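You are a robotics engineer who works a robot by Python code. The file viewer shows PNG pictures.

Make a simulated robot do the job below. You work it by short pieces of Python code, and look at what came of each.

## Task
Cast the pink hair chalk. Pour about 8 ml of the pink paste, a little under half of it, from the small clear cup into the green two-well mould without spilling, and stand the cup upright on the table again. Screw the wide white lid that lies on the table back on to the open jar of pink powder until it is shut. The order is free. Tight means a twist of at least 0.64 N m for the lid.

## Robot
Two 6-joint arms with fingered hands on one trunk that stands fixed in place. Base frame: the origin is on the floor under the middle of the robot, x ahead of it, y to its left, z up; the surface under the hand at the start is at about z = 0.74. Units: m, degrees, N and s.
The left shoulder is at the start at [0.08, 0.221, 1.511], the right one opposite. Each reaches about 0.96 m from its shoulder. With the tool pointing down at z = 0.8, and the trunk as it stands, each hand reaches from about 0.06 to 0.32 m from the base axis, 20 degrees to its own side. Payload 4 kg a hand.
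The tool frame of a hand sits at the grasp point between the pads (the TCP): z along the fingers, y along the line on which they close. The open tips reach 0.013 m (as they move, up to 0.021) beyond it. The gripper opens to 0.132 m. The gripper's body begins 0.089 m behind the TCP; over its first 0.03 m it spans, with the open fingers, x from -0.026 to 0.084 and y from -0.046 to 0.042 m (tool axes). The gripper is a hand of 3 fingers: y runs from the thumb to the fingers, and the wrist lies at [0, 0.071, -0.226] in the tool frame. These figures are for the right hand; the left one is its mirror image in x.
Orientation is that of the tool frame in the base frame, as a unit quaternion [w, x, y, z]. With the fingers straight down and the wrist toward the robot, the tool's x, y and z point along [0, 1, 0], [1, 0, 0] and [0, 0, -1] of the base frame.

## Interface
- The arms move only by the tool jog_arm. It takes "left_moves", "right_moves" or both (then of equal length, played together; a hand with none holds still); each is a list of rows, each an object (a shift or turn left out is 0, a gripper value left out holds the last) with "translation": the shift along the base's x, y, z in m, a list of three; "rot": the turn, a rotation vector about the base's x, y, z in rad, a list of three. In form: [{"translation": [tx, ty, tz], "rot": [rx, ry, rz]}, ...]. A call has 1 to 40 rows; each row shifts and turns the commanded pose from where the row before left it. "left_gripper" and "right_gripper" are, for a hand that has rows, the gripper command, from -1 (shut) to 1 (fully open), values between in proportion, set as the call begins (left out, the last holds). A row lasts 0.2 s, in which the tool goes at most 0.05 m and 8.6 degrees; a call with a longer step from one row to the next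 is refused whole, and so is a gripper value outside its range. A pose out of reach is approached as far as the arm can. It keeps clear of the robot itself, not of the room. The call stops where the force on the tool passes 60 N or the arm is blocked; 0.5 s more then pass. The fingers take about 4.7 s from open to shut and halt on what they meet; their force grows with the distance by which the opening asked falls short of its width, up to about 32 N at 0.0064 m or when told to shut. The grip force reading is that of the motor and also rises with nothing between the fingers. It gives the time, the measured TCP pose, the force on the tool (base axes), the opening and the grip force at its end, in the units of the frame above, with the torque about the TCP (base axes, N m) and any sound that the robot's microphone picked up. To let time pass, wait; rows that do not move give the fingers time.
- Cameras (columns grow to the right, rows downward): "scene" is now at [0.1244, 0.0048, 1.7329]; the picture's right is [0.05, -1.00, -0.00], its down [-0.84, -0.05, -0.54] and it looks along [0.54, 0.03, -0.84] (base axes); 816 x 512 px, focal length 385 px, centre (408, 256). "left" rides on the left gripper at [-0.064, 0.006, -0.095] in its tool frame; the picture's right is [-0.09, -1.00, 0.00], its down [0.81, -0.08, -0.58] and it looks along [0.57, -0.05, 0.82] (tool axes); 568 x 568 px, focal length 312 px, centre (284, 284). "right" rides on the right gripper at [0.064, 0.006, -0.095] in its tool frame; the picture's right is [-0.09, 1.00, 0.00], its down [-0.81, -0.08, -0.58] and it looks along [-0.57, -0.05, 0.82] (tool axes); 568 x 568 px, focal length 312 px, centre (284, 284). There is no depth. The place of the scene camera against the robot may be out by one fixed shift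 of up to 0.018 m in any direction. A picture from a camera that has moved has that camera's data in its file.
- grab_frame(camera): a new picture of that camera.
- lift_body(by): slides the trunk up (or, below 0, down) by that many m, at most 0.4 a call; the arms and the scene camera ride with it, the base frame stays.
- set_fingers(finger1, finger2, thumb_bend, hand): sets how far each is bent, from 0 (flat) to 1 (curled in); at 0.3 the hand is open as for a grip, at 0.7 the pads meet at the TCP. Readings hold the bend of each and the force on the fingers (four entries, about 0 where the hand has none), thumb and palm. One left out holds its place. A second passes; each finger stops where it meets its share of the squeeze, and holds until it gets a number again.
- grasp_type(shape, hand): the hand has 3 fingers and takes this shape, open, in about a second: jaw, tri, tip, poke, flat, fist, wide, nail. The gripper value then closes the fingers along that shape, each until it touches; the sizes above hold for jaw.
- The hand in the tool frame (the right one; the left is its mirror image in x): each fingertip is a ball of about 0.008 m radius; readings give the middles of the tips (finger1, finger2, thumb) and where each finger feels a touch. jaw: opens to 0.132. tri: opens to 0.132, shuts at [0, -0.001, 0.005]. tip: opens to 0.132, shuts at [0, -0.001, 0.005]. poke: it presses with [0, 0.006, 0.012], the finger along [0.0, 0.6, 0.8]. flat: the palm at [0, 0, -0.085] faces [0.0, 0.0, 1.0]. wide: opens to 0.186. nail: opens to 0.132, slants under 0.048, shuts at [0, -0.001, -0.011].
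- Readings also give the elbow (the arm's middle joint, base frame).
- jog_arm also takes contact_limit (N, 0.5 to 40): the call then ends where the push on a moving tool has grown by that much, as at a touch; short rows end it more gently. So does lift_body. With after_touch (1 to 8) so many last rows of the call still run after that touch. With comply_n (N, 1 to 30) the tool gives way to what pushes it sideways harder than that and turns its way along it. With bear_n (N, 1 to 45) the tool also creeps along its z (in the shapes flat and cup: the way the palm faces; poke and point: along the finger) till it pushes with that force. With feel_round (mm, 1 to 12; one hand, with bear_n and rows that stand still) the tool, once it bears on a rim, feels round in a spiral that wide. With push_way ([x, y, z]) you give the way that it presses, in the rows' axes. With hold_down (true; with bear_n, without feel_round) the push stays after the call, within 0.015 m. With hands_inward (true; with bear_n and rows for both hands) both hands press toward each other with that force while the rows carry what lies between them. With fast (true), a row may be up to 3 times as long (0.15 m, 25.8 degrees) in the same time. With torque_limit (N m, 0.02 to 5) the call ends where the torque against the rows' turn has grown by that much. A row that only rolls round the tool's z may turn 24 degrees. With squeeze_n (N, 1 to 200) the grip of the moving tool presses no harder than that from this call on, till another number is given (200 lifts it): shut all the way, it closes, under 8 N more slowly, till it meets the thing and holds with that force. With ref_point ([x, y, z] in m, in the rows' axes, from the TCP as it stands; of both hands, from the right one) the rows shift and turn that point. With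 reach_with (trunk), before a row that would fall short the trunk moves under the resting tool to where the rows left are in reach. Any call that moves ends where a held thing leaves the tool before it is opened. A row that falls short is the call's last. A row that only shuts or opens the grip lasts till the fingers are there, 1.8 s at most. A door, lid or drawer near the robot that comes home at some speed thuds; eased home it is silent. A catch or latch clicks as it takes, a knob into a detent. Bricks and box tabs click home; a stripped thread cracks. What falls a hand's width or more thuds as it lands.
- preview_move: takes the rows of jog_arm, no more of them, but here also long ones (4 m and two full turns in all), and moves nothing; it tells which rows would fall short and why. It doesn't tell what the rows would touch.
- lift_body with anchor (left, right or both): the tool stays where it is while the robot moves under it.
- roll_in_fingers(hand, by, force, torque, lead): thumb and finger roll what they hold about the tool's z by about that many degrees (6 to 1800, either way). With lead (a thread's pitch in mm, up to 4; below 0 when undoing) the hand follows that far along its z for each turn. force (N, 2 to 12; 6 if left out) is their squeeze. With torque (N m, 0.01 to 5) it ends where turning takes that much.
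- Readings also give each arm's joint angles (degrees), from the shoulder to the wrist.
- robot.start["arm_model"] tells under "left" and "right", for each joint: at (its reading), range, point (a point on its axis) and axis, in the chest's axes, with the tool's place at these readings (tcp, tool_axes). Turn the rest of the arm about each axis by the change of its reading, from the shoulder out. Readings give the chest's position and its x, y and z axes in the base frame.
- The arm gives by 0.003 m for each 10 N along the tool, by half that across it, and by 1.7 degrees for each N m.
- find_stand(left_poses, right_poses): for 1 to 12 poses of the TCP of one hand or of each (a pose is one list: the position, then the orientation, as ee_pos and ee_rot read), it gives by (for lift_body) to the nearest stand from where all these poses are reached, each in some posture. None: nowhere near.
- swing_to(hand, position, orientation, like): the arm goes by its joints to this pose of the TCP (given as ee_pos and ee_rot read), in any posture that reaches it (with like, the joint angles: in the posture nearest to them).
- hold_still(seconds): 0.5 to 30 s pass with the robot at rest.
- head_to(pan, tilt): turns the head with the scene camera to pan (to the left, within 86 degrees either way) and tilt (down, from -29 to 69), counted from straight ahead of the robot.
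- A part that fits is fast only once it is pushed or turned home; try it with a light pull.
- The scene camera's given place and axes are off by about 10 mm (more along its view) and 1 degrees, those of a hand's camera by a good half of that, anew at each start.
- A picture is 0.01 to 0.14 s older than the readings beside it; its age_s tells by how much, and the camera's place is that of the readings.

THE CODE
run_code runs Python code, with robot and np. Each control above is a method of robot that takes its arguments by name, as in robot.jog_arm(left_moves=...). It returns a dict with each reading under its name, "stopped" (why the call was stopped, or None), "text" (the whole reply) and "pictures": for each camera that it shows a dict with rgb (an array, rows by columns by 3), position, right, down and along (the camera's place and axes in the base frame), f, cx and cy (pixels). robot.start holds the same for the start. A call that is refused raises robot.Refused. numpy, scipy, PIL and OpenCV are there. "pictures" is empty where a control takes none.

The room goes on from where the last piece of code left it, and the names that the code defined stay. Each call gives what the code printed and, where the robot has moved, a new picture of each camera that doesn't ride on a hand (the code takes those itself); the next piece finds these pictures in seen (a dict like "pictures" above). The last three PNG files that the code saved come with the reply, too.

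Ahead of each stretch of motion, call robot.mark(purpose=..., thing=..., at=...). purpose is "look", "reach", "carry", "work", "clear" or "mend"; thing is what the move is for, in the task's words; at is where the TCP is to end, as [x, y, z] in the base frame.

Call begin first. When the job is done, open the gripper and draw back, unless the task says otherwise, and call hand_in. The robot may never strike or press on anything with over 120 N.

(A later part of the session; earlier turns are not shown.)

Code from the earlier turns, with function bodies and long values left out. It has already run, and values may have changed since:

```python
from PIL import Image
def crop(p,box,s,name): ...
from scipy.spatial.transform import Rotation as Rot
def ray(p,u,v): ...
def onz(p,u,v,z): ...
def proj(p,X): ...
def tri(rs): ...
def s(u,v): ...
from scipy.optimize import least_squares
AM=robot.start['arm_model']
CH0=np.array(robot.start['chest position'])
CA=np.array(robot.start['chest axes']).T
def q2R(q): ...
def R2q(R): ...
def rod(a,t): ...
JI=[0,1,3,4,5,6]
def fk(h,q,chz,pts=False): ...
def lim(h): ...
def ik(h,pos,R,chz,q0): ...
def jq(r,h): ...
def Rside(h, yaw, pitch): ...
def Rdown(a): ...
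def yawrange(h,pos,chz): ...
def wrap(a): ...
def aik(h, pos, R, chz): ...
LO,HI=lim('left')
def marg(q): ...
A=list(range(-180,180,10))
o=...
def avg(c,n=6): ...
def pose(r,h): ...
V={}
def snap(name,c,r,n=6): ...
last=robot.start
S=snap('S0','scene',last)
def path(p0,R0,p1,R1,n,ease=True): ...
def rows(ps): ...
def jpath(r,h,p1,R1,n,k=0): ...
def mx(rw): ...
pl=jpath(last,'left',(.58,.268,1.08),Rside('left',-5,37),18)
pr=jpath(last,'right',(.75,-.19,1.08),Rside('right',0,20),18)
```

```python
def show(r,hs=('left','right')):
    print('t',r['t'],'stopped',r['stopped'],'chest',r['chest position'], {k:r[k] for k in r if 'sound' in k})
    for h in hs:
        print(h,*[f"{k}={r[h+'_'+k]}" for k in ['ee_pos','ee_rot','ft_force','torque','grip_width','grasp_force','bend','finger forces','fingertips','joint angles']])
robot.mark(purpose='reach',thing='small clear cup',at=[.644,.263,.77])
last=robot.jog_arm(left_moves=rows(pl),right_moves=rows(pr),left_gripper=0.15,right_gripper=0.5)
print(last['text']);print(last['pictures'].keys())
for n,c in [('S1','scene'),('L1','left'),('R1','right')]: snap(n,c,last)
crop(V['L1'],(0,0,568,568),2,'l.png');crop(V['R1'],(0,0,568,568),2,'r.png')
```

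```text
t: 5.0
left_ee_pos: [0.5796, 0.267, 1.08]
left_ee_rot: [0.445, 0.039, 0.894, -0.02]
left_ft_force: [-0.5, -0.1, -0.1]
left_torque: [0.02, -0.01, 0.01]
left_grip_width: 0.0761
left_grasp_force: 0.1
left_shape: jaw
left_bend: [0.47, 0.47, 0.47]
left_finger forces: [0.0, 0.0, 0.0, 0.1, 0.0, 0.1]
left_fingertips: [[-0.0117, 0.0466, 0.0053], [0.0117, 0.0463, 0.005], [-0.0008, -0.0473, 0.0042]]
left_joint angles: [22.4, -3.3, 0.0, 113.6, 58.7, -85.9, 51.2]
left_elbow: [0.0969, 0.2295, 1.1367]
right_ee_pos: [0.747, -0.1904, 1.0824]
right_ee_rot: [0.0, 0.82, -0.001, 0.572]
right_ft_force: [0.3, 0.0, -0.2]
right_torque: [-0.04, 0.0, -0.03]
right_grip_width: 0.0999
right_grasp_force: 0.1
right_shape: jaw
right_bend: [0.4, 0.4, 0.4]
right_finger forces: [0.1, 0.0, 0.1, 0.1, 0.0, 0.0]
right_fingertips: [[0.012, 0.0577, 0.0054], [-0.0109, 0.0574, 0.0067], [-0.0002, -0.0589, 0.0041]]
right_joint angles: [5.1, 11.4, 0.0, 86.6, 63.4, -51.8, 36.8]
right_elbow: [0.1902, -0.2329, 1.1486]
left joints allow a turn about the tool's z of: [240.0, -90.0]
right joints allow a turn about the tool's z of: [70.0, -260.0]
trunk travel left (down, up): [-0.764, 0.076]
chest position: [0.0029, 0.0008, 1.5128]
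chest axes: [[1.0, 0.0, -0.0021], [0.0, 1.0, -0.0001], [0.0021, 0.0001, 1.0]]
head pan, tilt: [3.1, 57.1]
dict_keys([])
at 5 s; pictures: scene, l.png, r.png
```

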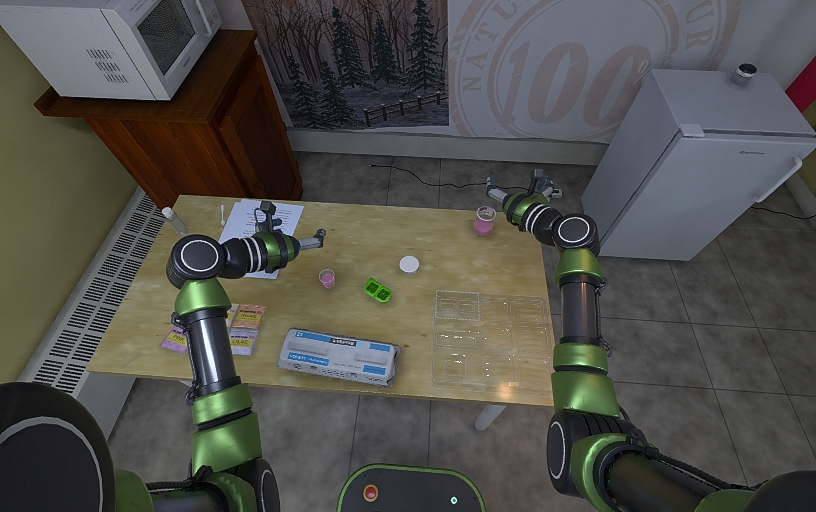

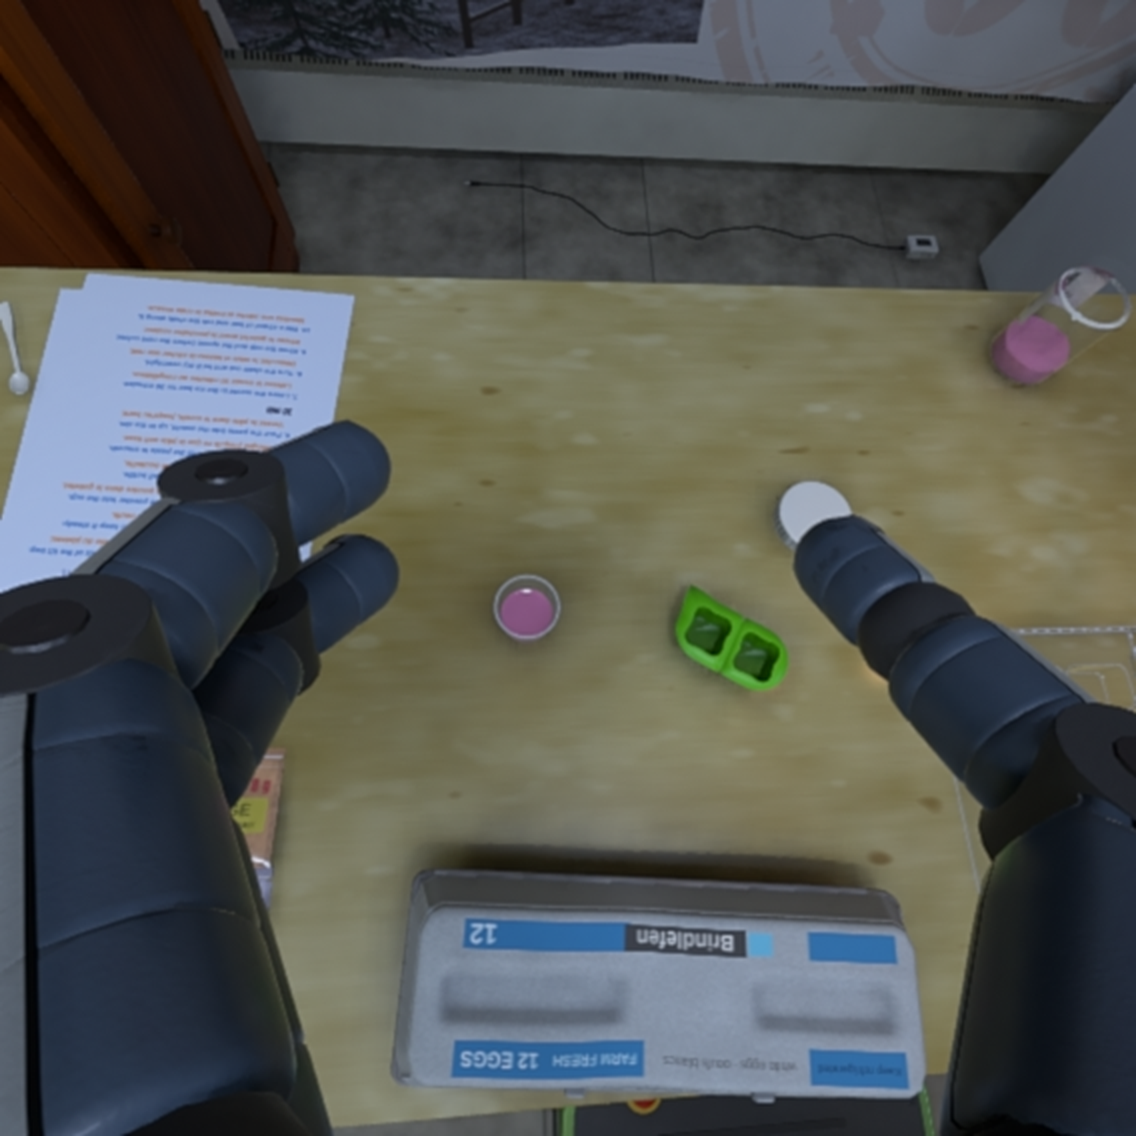

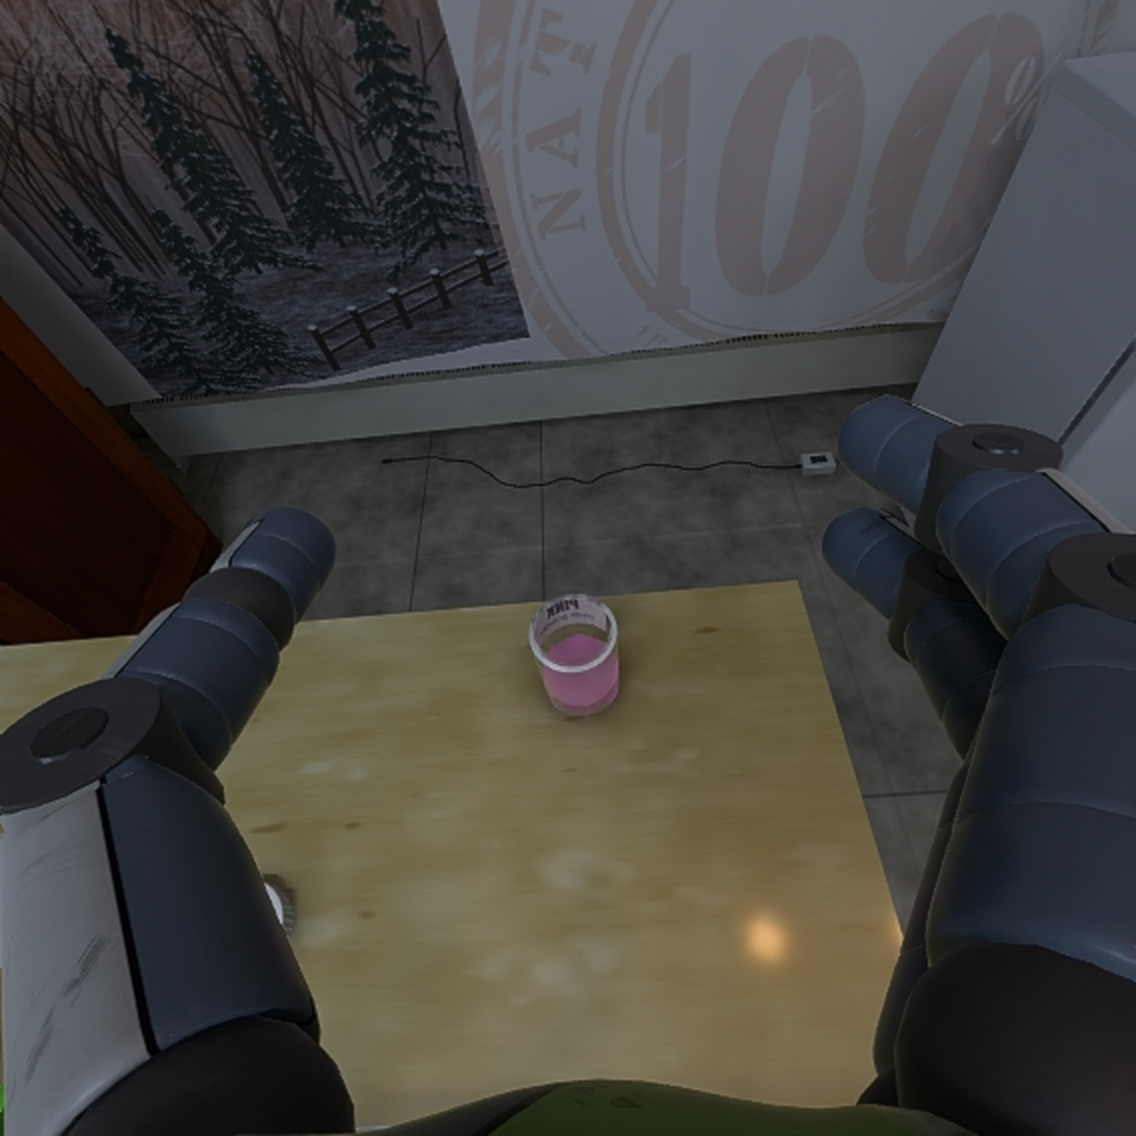

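```python
last=robot.lift_body(by=-0.24)
show(last)
for n,c in [('S2','scene'),('L2','left'),('R2','right')]: snap(n,c,last)
crop(V['L2'],(0,0,568,568),2,'l.png');crop(V['R2'],(0,0,568,568),2,'r.png')
```

```text
t 8.5 stopped None chest [0.0024, -0.0007, 1.2708] {}
left ee_pos=[0.5796, 0.2683, 0.8411] ee_rot=[0.445, 0.039, 0.894, -0.019] ft_force=[-0.9, -0.9, -0.8] torque=[-0.02, -0.03, -0.03] grip_width=0.0761 grasp_force=0.1 bend=[0.47, 0.47, 0.47] finger forces=[0.0, 0.1, 0.1, 0.0, 0.1, 0.0] fingertips=[[-0.0117, 0.0466, 0.0053], [0.0117, 0.0463, 0.005], [-0.0008, -0.0473, 0.0042]] joint angles=[22.4, -3.3, 0.0, 113.7, 58.7, -85.9, 51.3]
right ee_pos=[0.7483, -0.1908, 0.8416] ee_rot=[0.0, 0.82, -0.001, 0.572] ft_force=[0.3, 0.4, 0.2] torque=[-0.01, -0.01, 0.0] grip_width=0.0999 grasp_force=0.1 bend=[0.4, 0.4, 0.4] finger forces=[0.1, 0.1, 0.1, 0.1, 0.0, 0.1] fingertips=[[0.012, 0.0577, 0.0054], [-0.0109, 0.0574, 0.0067], [-0.0002, -0.0589, 0.0041]] joint angles=[5.1, 11.4, 0.0, 86.7, 63.3, -51.9, 36.8]
at 8 s; pictures: scene, l.png, r.png
```

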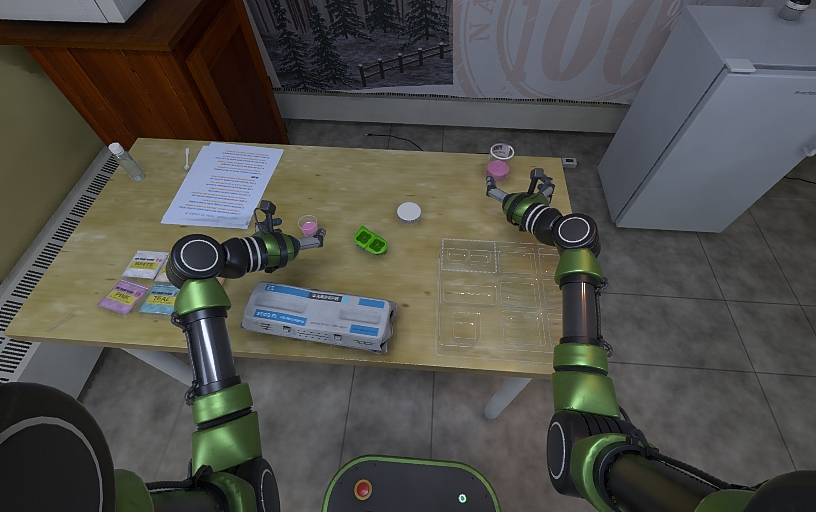

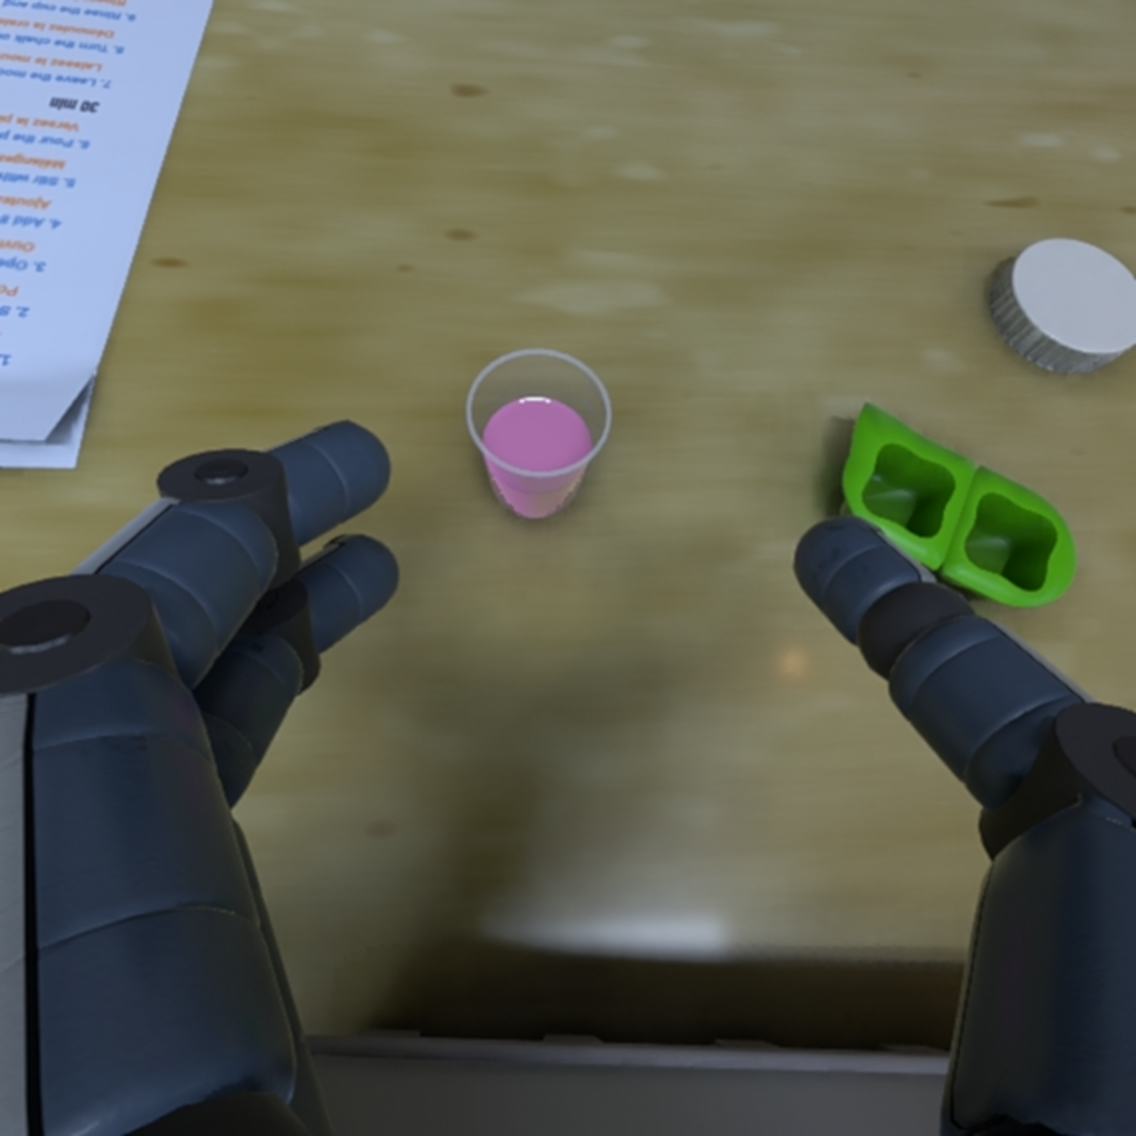

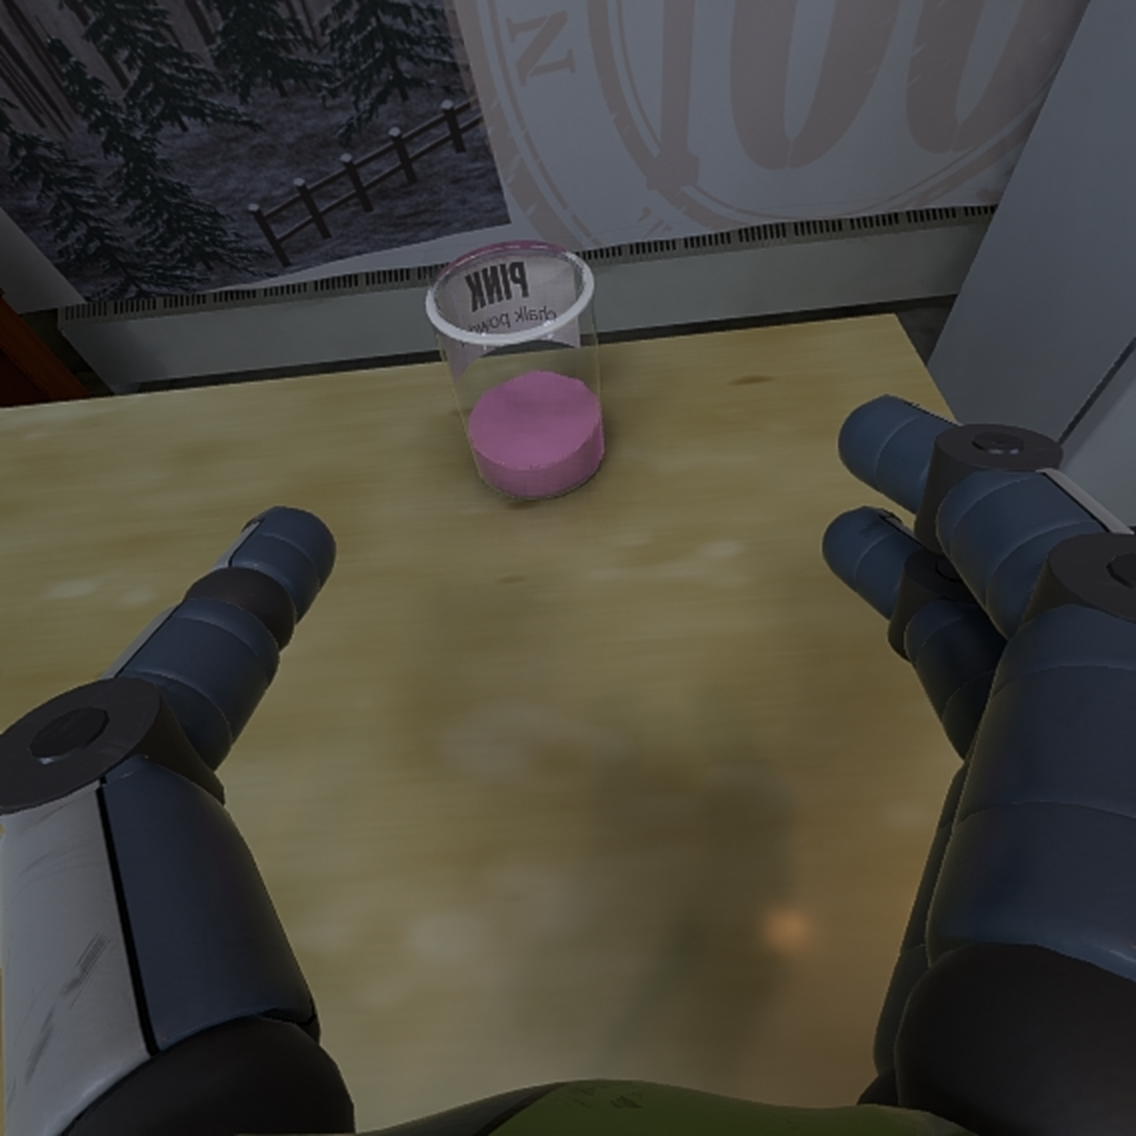

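```python
import cv2
from scipy import ndimage as ndi
CAL={c:np.zeros(8) for c in ['scene','left','right']}  # dpos (cam axes), drot (cam axes), dlogf, k1
DV={}
def cam(p,cal=None,dv=None):
    c=(CAL if cal is None else cal)[p['cam']]
    R=np.c_[p['right'],p['down'],p['along']];U,_,Vt=np.linalg.svd(R);R=U@Vt
    o=p['position']+R@c[:3];R=R@Rot.from_rotvec(c[3:6]).as_matrix()
    d=p.get('dv') if dv is None else dv
    if d is not None: o=o+d[:3];R=Rot.from_rotvec(d[3:]).as_matrix()@R
    return o,R,p['f']*np.exp(c[6]),c[7],np.array([p['cx'],p['cy']])
def prj(C,X):
    o,R,f,k,c=C;d=(np.asarray(X)-o)@R;x=d[...,:2]/d[...,2:]
    return c+f*x*(1+k*(x**2).sum(-1,keepdims=True))
def unp(C,uv):
    o,R,f,k,c=C;xd=(np.asarray(uv,float)-c)/f;x=xd.copy()
    for _ in range(6): x=xd/(1+k*(x**2).sum(-1,keepdims=True))
    d=np.concatenate([x,np.ones(x.shape[:-1]+(1,))],-1)@R.T
    return o,d/np.linalg.norm(d,axis=-1,keepdims=True)
def atz(C,uv,z):
    o,d=unp(C,uv);return o+d*((z-o[2])/d[...,2:])
def ortho(p,z,x0=.33,x1=.97,y0=-.40,y1=.85,res=.001):
    xs=np.arange(x1,x0,-res);ys=np.arange(y1,y0,-res)
    X=np.stack(np.broadcast_arrays(xs[:,None],ys[None,:],z),-1);C=cam(p)
    uv=(prj(C,X)-.5).astype(np.float32);uv[((X-C[0])@C[1])[...,2]<.02]=-99
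    return cv2.remap(p['fl'].astype(np.float32),uv[...,0],uv[...,1],cv2.INTER_CUBIC),X
ims=[np.clip(ortho(V[n],.74,res=.002)[0]*1.4,0,255).astype(np.uint8) for n in ['S1','S2','L0','L1','L2','R0','R1','R2']]
Image.fromarray(np.vstack([np.hstack(ims[i:i+2]) for i in range(0,8,2)])).save('a.png')
for n in ['L2','R2']:
    p=V[n];print(n,prj(cam(p),p['tp']+p['tips']@p['tR'].T)*2)
```

```text
L2 [[309.6678 454.5656]
 [328.1147 566.0777]
 [819.8328 551.8572]]
R2 [[908.7374 454.1336]
 [878.8099 558.3166]
 [281.1651 566.7503]]
at 8 s; pictures: a.png
```

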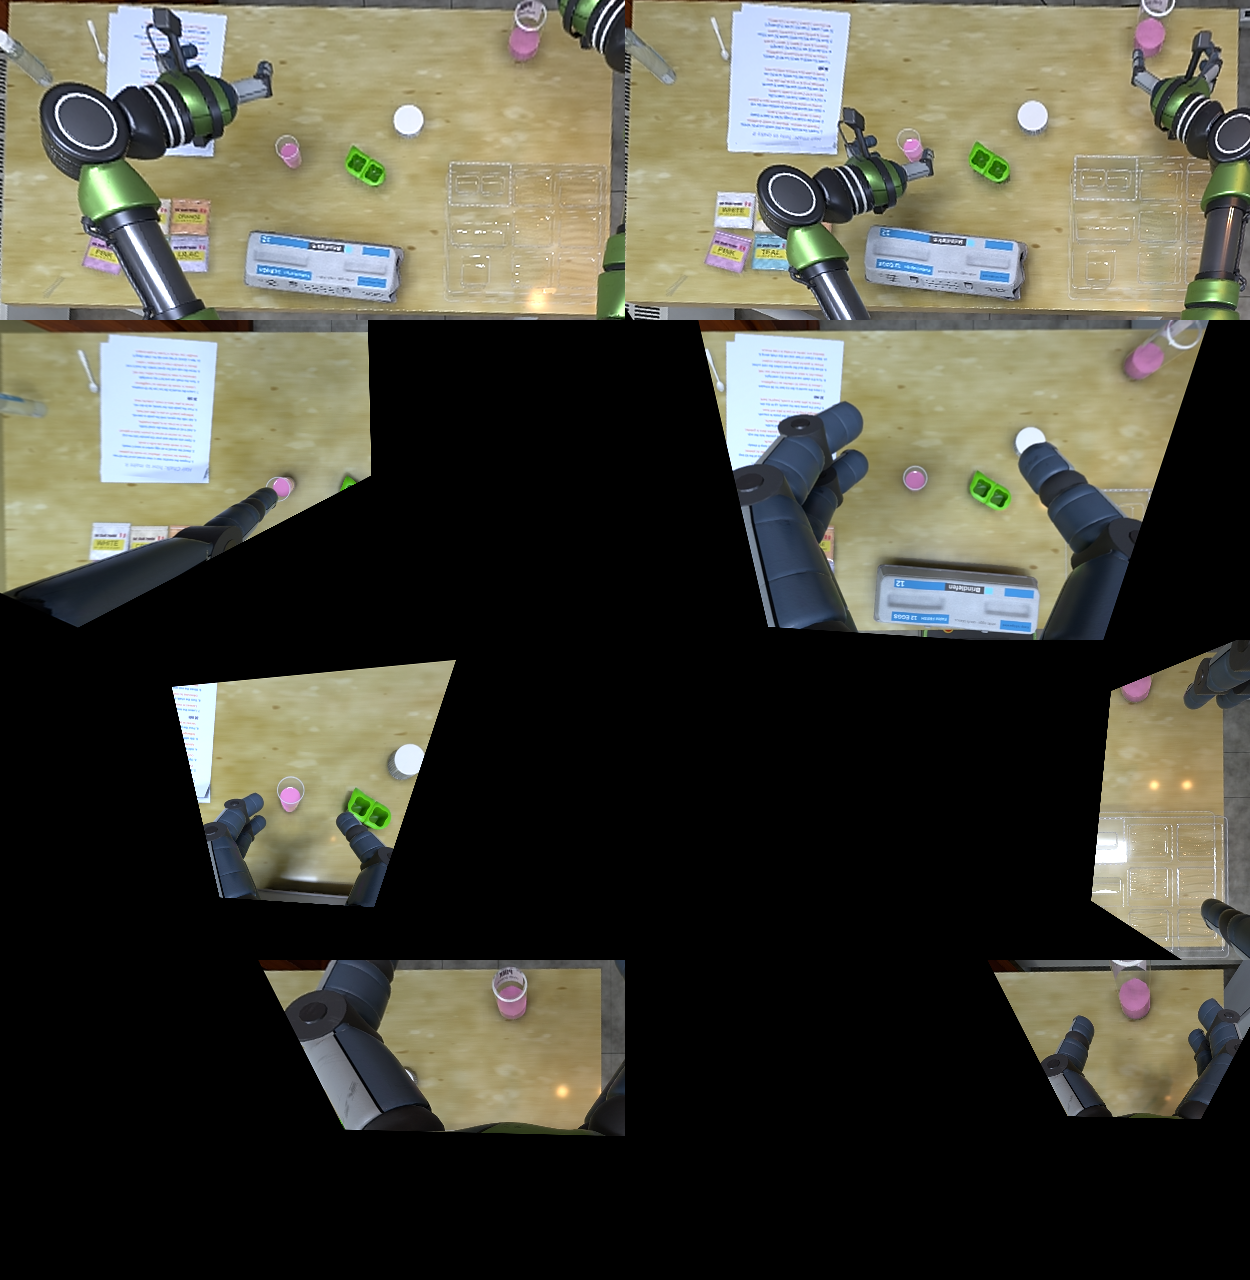

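```python
def tabmask(o):
    r,g,b=o[...,0],o[...,1],o[...,2]
    m=(g>45)&(b<0.93*g)&(r>0.86*g)&(r<1.35*g)
    m|=(b>150)&(b>1.1*g)&(r<g)   # paper
    return m
def feat(p,z):
    o,X=ortho(p,z);m=tabmask(o)
    paper=(X[...,1]>.41)&(X[...,1]<.62)&(X[...,0]>.67)&(X[...,0]<.93)
    m=np.where(paper,ndi.binary_closing(o[...,2]>140,iterations=5),m&(o[...,2]<o[...,1]))
    m&=~((X[...,0]<.67)&(X[...,1]<-.03))&~((X[...,0]<.53)&(X[...,1]>.03))
    m=ndi.binary_erosion(m,iterations=5)
    g=np.log(o.mean(-1).clip(1)+o[...,2].clip(1));w=m.astype(float)
    G=lambda s: ndi.gaussian_filter(g*w,s)/(ndi.gaussian_filter(w,s)+1e-6)
    return ((G(1.8)-G(7))*w).astype(np.float32),m,X
def match(na,nb,F,h=22,sr=22,step=24,th=.72):
    (a,ma,X),(b,mb,_)=F[na],F[nb];out=[]
    for i in range(h+sr,a.shape[0]-h-sr,step):
        for j in range(h+sr,a.shape[1]-h-sr,step):
            if ma[i-h:i+h+1,j-h:j+h+1].mean()<.97 or not mb[i,j]: continue
            c=cv2.matchTemplate(b[i-h-sr:i+h+sr+1,j-h-sr:j+h+sr+1],a[i-h:i+h+1,j-h:j+h+1],cv2.TM_CCOEFF_NORMED)
            u,v=np.unravel_index(c.argmax(),c.shape)
            if c[u,v]<th or min(u,v)<1 or max(u,v)>=2*sr: continue
            ii,jj=i+u-sr,j+v-sr
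            if mb[ii-h:ii+h+1,jj-h:jj+h+1].mean()<.97: continue
            cu=2*c[u,v]-c[u-1,v]-c[u+1,v];cv=2*c[u,v]-c[u,v-1]-c[u,v+1]
            if cv<.008: continue
            du=u-sr+(c[u+1,v]-c[u-1,v])/2/cu;dv=v-sr+(c[u,v+1]-c[u,v-1])/2/cv
            out.append((prj(cam(V[na]),X[i,j]),prj(cam(V[nb]),X[i,j]-np.array([du,dv,0])*.001)))
    return np.array(out)
import itertools
ZT=.74
names=['S1','S2','L0','L1','L2','R0','R1','R2']
F={n:feat(V[n],ZT) for n in names}
M={}
for a,b in itertools.combinations(names,2):
    m=match(a,b,F)
    if len(m): M[a,b]=m
print({k:len(v) for k,v in M.items()})
# fingertip outlines
def samp(p,uv):
    uv=np.asarray(uv)-.5
    return np.stack([ndi.map_coordinates(p['fl'][...,k],[uv[...,1],uv[...,0]],order=1,mode='nearest') for k in range(3)],-1)
def radial(p,c,r0,r1,angs,fn):
    out=[]
    rs=np.arange(r0,r1,.1)
    for a in np.radians(angs):
        d=np.array([np.cos(a),np.sin(a)]);v=fn(samp(p,np.array(c)+rs[:,None]*d));g=ndi.gaussian_filter1d(v,7,order=1)
        out.append(np.array(c)+d*rs[g.argmax()])
    return np.array(out)
rb=lambda s:s[:,0]+s[:,1]-s[:,2]
TIP={'L2':[radial(V['L2'],(171,234),18,30,range(-75,60,10),rb),radial(V['L2'],(179,287),15,27,range(-75,60,10),rb),radial(V['L2'],(420,282),17,29,range(140,250,10),rb)],
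     'R2':[radial(V['R2'],(443,221),18,30,range(120,255,10),rb),radial(V['R2'],(432,273),15,27,range(130,260,10),rb),radial(V['R2'],(144,276),17,29,range(-100,40,10),rb)]}
def draw(p,box,s,name,pts=(),gain=1.):
    im=Image.fromarray(np.clip(p['fl']*gain,0,255).astype(np.uint8)).crop(box);im=np.array(im.resize((int(im.width*s),int(im.height*s)),Image.BICUBIC))
    cols=[(255,0,0),(0,255,255),(255,255,0),(0,0,255),(255,255,255),(0,255,0)]
    for k,ps in enumerate(pts):
        for u in np.reshape(ps,(-1,2)): cv2.circle(im,(int((u[0]-box[0])*s),int((u[1]-box[1])*s)),2,cols[k%6],-1)
    Image.fromarray(im).save(name)
draw(V['L2'],(120,160,568,330),3,'l.png',TIP['L2']);draw(V['R2'],(100,110,500,330),3,'r.png',TIP['R2'])
```

```text
{('S1', 'S2'): 147, ('S1', 'L0'): 72, ('S1', 'L1'): 147, ('S1', 'L2'): 60, ('S1', 'R0'): 9, ('S1', 'R1'): 61, ('S1', 'R2'): 18, ('S2', 'L0'): 90, ('S2', 'L1'): 137, ('S2', 'L2'): 69, ('S2', 'R0'): 4, ('S2', 'R1'): 33, ('S2', 'R2'): 14, ('L0', 'L1'): 85, ('L0', 'L2'): 47, ('L1', 'L2'): 62, ('L1', 'R0'): 15, ('L1', 'R1'): 55, ('L1', 'R2'): 29, ('L2', 'R1'): 5, ('L2', 'R2'): 1, ('R0', 'R1'): 27, ('R0', 'R2'): 16, ('R1', 'R2'): 41}
at 8 s; pictures: l.png, r.png
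```

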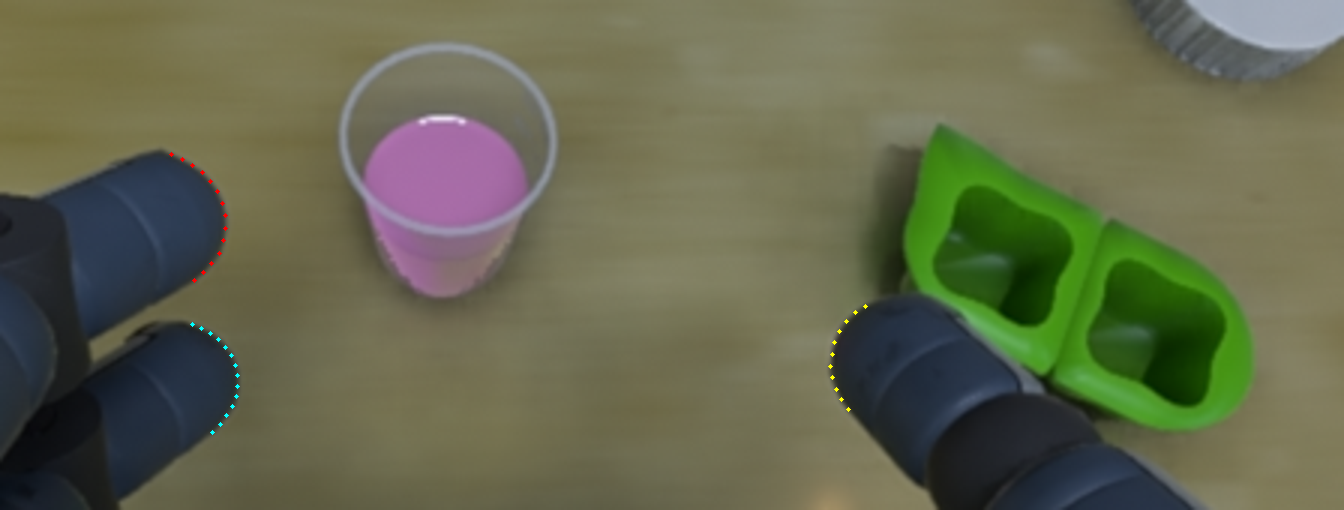

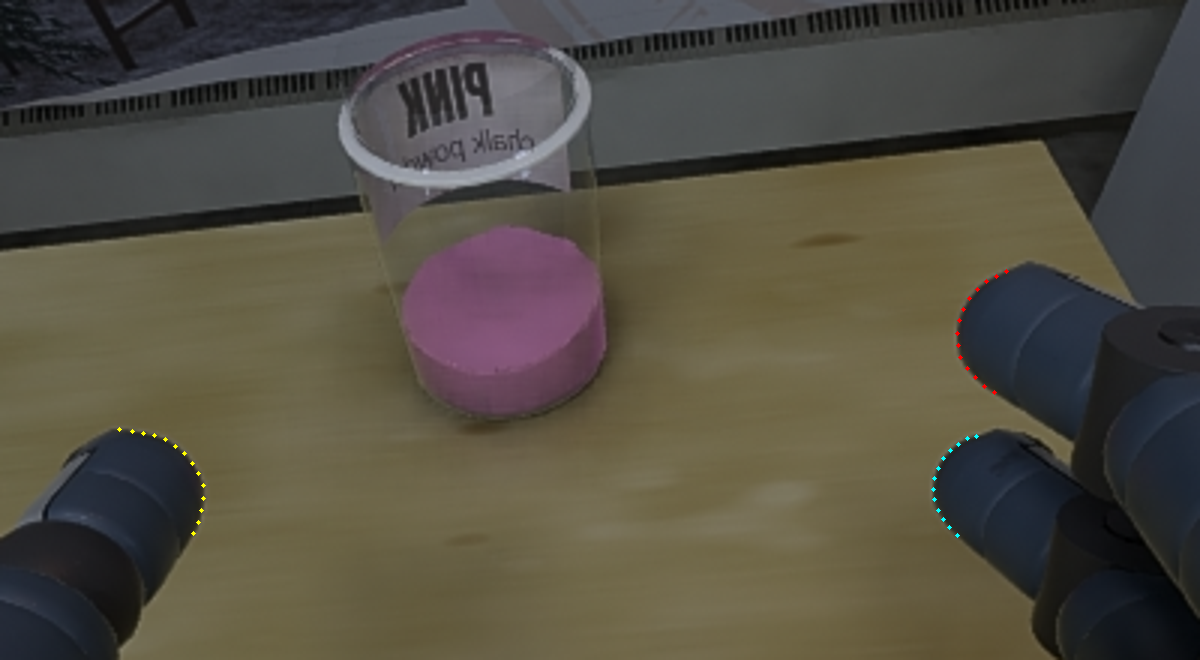

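```python
TIPPOS={'L2':np.array([[-.0118,.0464,.0053],[.0118,.0464,.0053],[0,-.0472,.0042]]),'R2':np.array([[.0118,.0578,.0055],[-.0118,.0578,.0055],[0,-.0587,.0042]])}
def ba(names,M,usetips=True,sf=.01,sk=.03,apply=True):
    cs=['scene','left','right']
    def un(x):
        cal={c:x[8*i:8*i+8] for i,c in enumerate(cs)};z=x[24];rt=x[25]
        dv={n:x[26+6*i:32+6*i] for i,n in enumerate(names)}
        return cal,z,rt,dv
    def f(x,det=False):
        cal,z,rt,dv=un(x);C={n:cam(V[n],cal,dv[n]) for n in names};r=[];D={}
        for (a,b),m in M.items():
            Xa,Xb=atz(C[a],m[:,0],z),atz(C[b],m[:,1],z)
            s=np.hypot(np.linalg.norm(Xa-C[a][0],axis=1)/C[a][2],np.linalg.norm(Xb-C[b][0],axis=1)/C[b][2])
            e=(Xa-Xb)[:,:2]/s[:,None];D[a+b]=round(float(np.median(np.abs(e))),2)
            e=(e/np.array([.35,.6])).ravel();r.append(.6*np.sign(e)*np.sqrt(2*np.log1p(e*e/2)))
        for n in TIP:
            p=V[n]
            for k in range(3):
                o,d=unp(cam(p,cal,np.zeros(6)),TIP[n][k]);X=p['tp']+p['tR']@TIPPOS[n][k]
                e=np.linalg.norm(np.cross(X-o,d),axis=1)-rt;D[n+str(k)]=np.round(e[[0,len(e)//2,-1]]*1000,1).tolist()
                if usetips: r.append(e/.0015)
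        for c in cs:
            s=np.array([.006]*3+[.01]*3+[sf,sk]) if c!='scene' else np.array([.015]*3+[.018]*3+[sf,sk])
            r.append(cal[c]/s)
        for n in names: r.append(dv[n]/np.array([.0007]*3+[.0015]*3))
        r.append([(rt-.008)/.0005])
        return D if det else np.concatenate(r)
    x0=np.r_[np.concatenate([CAL[c] for c in cs]),ZT,.008,np.zeros(6*len(names))]
    s=least_squares(f,x0,x_scale=.001);cal,z,rt,dv=un(s.x)
    sd=np.sqrt(np.diag(np.linalg.inv(s.jac.T@s.jac)))
    print('cost',s.cost,'z',z,sd[24],'rt',rt)
    for i,c in enumerate(cs): print(c,cal[c],'+-',sd[8*i:8*i+8])
    print(f(s.x,True))
    if apply:
        CAL.update(cal)
        for n in names: V[n]['dv']=dv[n]
        print({n:np.round(dv[n]*1000,1).tolist() for n in names})
    return z
ba(names,M,usetips=False,apply=False)
ZT=ba(names,M)
```

```text
cost 40.45556665182096 z 0.7391711044630552 0.002176016544995979 rt 0.008
scene [ 0.0002  0.0123  0.0131  0.0096 -0.0151 -0.0156  0.0019 -0.0004] +- [0.0031 0.002  0.0058 0.0021 0.0029 0.0019 0.0054 0.0053]
left [-0.0069 -0.0031  0.0009 -0.0026  0.0057  0.0069 -0.0005  0.    ] +- [0.0012 0.0013 0.0022 0.0017 0.0018 0.002  0.0034 0.0015]
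right [ 0.0009  0.0028 -0.0052  0.0025 -0.0056  0.0067  0.0006  0.0031] +- [0.0014 0.0011 0.0026 0.003  0.0022 0.002  0.005  0.0046]
{'S1S2': 0.05, 'S1L0': 0.05, 'S1L1': 0.07, 'S1L2': 0.05, 'S1R0': 0.07, 'S1R1': 0.06, 'S1R2': 0.1, 'S2L0': 0.09, 'S2L1': 0.07, 'S2L2': 0.06, 'S2R0': 0.07, 'S2R1': 0.07, 'S2R2': 0.11, 'L0L1': 0.04, 'L0L2': 0.07, 'L1L2': 0.05, 'L1R0': 0.06, 'L1R1': 0.04, 'L1R2': 0.12, 'L2R1': 0.02, 'L2R2': 0.04, 'R0R1': 0.07, 'R0R2': 0.19, 'R1R2': 0.1, 'L20': [0.3, -0.2, -0.7], 'L21': [0.8, -0.2, -1.2], 'L22': [1.6, 2.5, 2.4], 'R20': [0.2, 1.1, 0.7], 'R21': [-0.1, 1.2, 1.1], 'R22': [2.0, 0.6, -0.0]}
cost 43.16892246011847 z 0.7403211850429068 0.0010701127602949746 rt 0.008363447351536489
scene [ 0.0025  0.0128  0.0122  0.0097 -0.0169 -0.0169  0.0023  0.0005] +- [0.0028 0.0019 0.0056 0.002  0.0027 0.0016 0.0053 0.0053]
left [-0.0055 -0.0023 -0.0007 -0.0032  0.005   0.0053  0.     -0.0002] +- [0.0004 0.0005 0.0013 0.0015 0.0017 0.0015 0.0029 0.0014]
right [ 0.0014  0.0037 -0.0057  0.0034 -0.0071  0.0053 -0.0003  0.0036] +- [0.0005 0.0005 0.0013 0.0024 0.002  0.0017 0.0042 0.0045]
{'S1S2': 0.05, 'S1L0': 0.06, 'S1L1': 0.06, 'S1L2': 0.05, 'S1R0': 0.08, 'S1R1': 0.06, 'S1R2': 0.09, 'S2L0': 0.09, 'S2L1': 0.06, 'S2L2': 0.06, 'S2R0': 0.1, 'S2R1': 0.07, 'S2R2': 0.12, 'L0L1': 0.04, 'L0L2': 0.07, 'L1L2': 0.05, 'L1R0': 0.06, 'L1R1': 0.05, 'L1R2': 0.13, 'L2R1': 0.03, 'L2R2': 0.05, 'R0R1': 0.11, 'R0R2': 0.2, 'R1R2': 0.1, 'L20': [-0.3, 0.2, 0.0], 'L21': [-0.1, 0.1, -0.2], 'L22': [0.2, 0.2, 0.5], 'R20': [0.1, 0.2, -0.4], 'R21': [-0.3, 0.2, -0.1], 'R22': [0.9, -0.3, 0.1]}
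{'S1': [0.0, 0.0, -0.1, 0.0, 0.0, -0.0], 'S2': [-0.1, -0.0, 0.0, 0.0, -0.1, 0.2], 'L0': [0.7, -0.2, -0.6, -0.8, -0.1, 0.2], 'L1': [-0.4, 0.4, 0.1, 0.6, 0.5, -0.1], 'L2': [-0.2, -0.2, 0.1, 0.0, 0.1, -0.3], 'R0': [-0.5, -0.0, 0.1, -0.2, 0.5, 0.4], 'R1': [0.1, 0.3, -0.2, 0.6, -0.1, 0.4], 'R2': [0.2, -0.3, 0.6, 0.2, -0.4, -0.8]}
at 8 s; pictures: none, as the robot has not moved
```

```python
ZT=ba(names,M,sf=.001,sk=.001)
def circ(c,r,n=48,R=None,a0=0,a1=360):
    a=np.radians(np.linspace(a0,a1,n,endpoint=False));X=np.c_[np.cos(a),np.sin(a),0*a]*r
    return np.array(c)+(X if R is None else X@R.T)
def T(*obs): return tri([unp(cam(V[n]),np.array(uv)/s) for n,uv,s in obs])
print('cup rim',T(('L2',(539,413),2),('L1',(527,607),2),('L0',(484.2,258.5),1)))
print('paste',T(('L2',(538,445),2),('L1',(526,612),2),('L0',(483.2,248.7),1)))
print('mould tip',T(('L2',(866,402),2),('L1',(691,586),2),('L0',(847,140),1.6)))
print('jar rim',T(('R2',(511,293),2),('R1',(574,633),2),('L1',(1094,298),2)))
def edgefit(ns,c,r,fn,mode,w=3,it=3,a0=0,a1=360,n=60,fixz=False):
    x=np.r_[c,r]
    for _ in range(it):
        obs=[]
        for nm in ns:
            p=V[nm];C=cam(p);uv=prj(C,circ(x[:3],x[3],n,None,a0,a1));t=prj(C,circ(x[:3],x[3],n,None,a0+.1,a1+.1))-uv
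            nn=np.c_[t[:,1],-t[:,0]];nn/=np.linalg.norm(nn,axis=1,keepdims=True);nn*=np.sign(((uv-prj(C,x[:3]))*nn).sum(1))[:,None]
            s=np.arange(-w,w,.1);v=fn(samp(p,uv[:,None]+nn[:,None]*s[None,:,None]))
            g=ndi.gaussian_filter1d(v,7,axis=1,order=2 if mode=='ridge' else 1,mode='nearest')*-1
            k=g.argmax(1);ok=(k>3)&(k<len(s)-4)&(g.max(1)>.35*np.median(g.max(1)))
            obs.append((C,(uv+nn*s[k][:,None])[ok]))
        def f(y):
            out=[]
            for C,u in obs:
                X=atz(C,u,y[2]);d=X-y[:3];Y=y[:3]+d/np.linalg.norm(d,axis=1,keepdims=True)*y[3]
                out.append(np.linalg.norm(prj(C,Y)-u,axis=1)*np.sign(np.linalg.norm(d,axis=1)-y[3]))
            if fixz: out.append([(y[2]-c[2])*1e7])
            return np.concatenate(out)
        s_=least_squares(f,x,loss='soft_l1',f_scale=.2,x_scale=.001);x=s_.x
    print('fit',x,'med res',np.median(np.abs(s_.fun)),[len(u) for _,u in obs]);return x
blue=lambda s:np.minimum(s[...,2],s[...,1])
pink=lambda s:s[...,0]+s[...,2]-2*s[...,1]
RIM=edgefit(['L0','L1','L2','S1','S2'],T(('L2',(539,413),2),('L1',(527,607),2),('L0',(484.2,258.5),1))[0],.021,blue,'ridge')
PST=edgefit(['L0','L1','L2','S2'],T(('L2',(538,445),2),('L1',(526,612),2),('L0',(483.2,248.7),1))[0],.018,pink,'edge',a0=-80,a1=80)
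JR=edgefit(['R1','R2','L1','S1','S2'],T(('R2',(511,293),2),('R1',(574,633),2),('L1',(1094,298),2))[0],.026,blue,'ridge',w=4)
LID=edgefit(['L1','L2','S1','S2'],atz(cam(V['L2']),(538,148),.758),.028,blue,'edge',w=5,it=4)
C=cam(V['L2'])
draw(V['L2'],(220,165,320,270),10,'a.png',[prj(C,circ(RIM[:3],RIM[3])),prj(C,circ(PST[:3],PST[3])),prj(C,circ([*RIM[:2],ZT],.016))],1.2)
draw(V['L2'],(400,190,550,315),8,'b.png',[],1.6)
draw(V['L1'],(325,280,405,355),12,'c.png',[],1.6)
```

```text
cost 43.555069067568894 z 0.7402718023031463 0.0010498740168363493 rt 0.008381316701262461
scene [ 0.0023  0.0128  0.0145  0.0097 -0.0167 -0.017   0.0001  0.    ] +- [0.0025 0.0018 0.002  0.002  0.0024 0.0015 0.001  0.001 ]
left [-0.0054 -0.0023 -0.0007 -0.0031  0.0049  0.0052 -0.0001 -0.0001] +- [0.0004 0.0004 0.001  0.0015 0.0016 0.0015 0.0009 0.0008]
right [ 0.0014  0.0037 -0.0055  0.0034 -0.007   0.0053  0.      0.0002] +- [0.0005 0.0005 0.0009 0.0024 0.002  0.0017 0.001  0.001 ]
{'S1S2': 0.05, 'S1L0': 0.06, 'S1L1': 0.06, 'S1L2': 0.05, 'S1R0': 0.08, 'S1R1': 0.07, 'S1R2': 0.09, 'S2L0': 0.09, 'S2L1': 0.06, 'S2L2': 0.06, 'S2R0': 0.09, 'S2R1': 0.07, 'S2R2': 0.12, 'L0L1': 0.04, 'L0L2': 0.07, 'L1L2': 0.05, 'L1R0': 0.05, 'L1R1': 0.04, 'L1R2': 0.13, 'L2R1': 0.03, 'L2R2': 0.03, 'R0R1': 0.1, 'R0R2': 0.21, 'R1R2': 0.1, 'L20': [-0.3, 0.2, 0.0], 'L21': [-0.1, 0.1, -0.2], 'L22': [0.2, 0.2, 0.5], 'R20': [0.1, 0.2, -0.4], 'R21': [-0.3, 0.2, -0.1], 'R22': [0.9, -0.2, 0.1]}
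{'S1': [0.1, 0.1, -0.1, 0.0, 0.0, -0.0], 'S2': [-0.1, -0.1, 0.1, 0.0, -0.1, 0.2], 'L0': [0.7, -0.2, -0.5, -0.7, -0.1, 0.3], 'L1': [-0.4, 0.5, 0.1, 0.6, 0.4, -0.1], 'L2': [-0.2, -0.2, 0.1, 0.0, 0.0, -0.3], 'R0': [-0.4, -0.1, -0.0, -0.3, 0.5, 0.4], 'R1': [0.2, 0.3, -0.3, 0.6, -0.2, 0.3], 'R2': [0.1, -0.3, 0.6, 0.1, -0.4, -0.8]}
cup rim (array([0.6436, 0.2753, 0.7853]), [np.float64(0.00020902227651725251), np.float64(0.0003960376720851049), np.float64(0.0005684456946622913)])
paste (array([0.6446, 0.2753, 0.7648]), [np.float64(0.00032522935619045643), np.float64(0.0010847416908266745), np.float64(0.0007725553911155884)])
mould tip (array([0.6644, 0.1558, 0.7596]), [np.float64(0.00047623858416870064), np.float64(0.0006558237954359044), np.float64(0.00029919792992987064)])
jar rim (array([ 0.8757, -0.1711,  0.8175]), [np.float64(0.00016334838789441148), np.float64(0.0004380723752060953), np.float64(0.00030376945726732466)])
fit [0.6441 0.2754 0.7859 0.0207] med res 0.1000187065014353 [44, 60, 60, 60, 60]
fit [0.6439 0.2755 0.7652 0.018 ] med res 0.10154078369492175 [60, 60, 60, 60]
fit [ 0.8756 -0.1705  0.8188  0.0275] med res 0.2622896254430229 [54, 52, 51, 53, 56]
fit [0.7201 0.0499 0.7542 0.029 ] med res 0.10020672716359313 [38, 51, 60, 60]
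at 8 s; pictures: a.png, b.png, c.png
```

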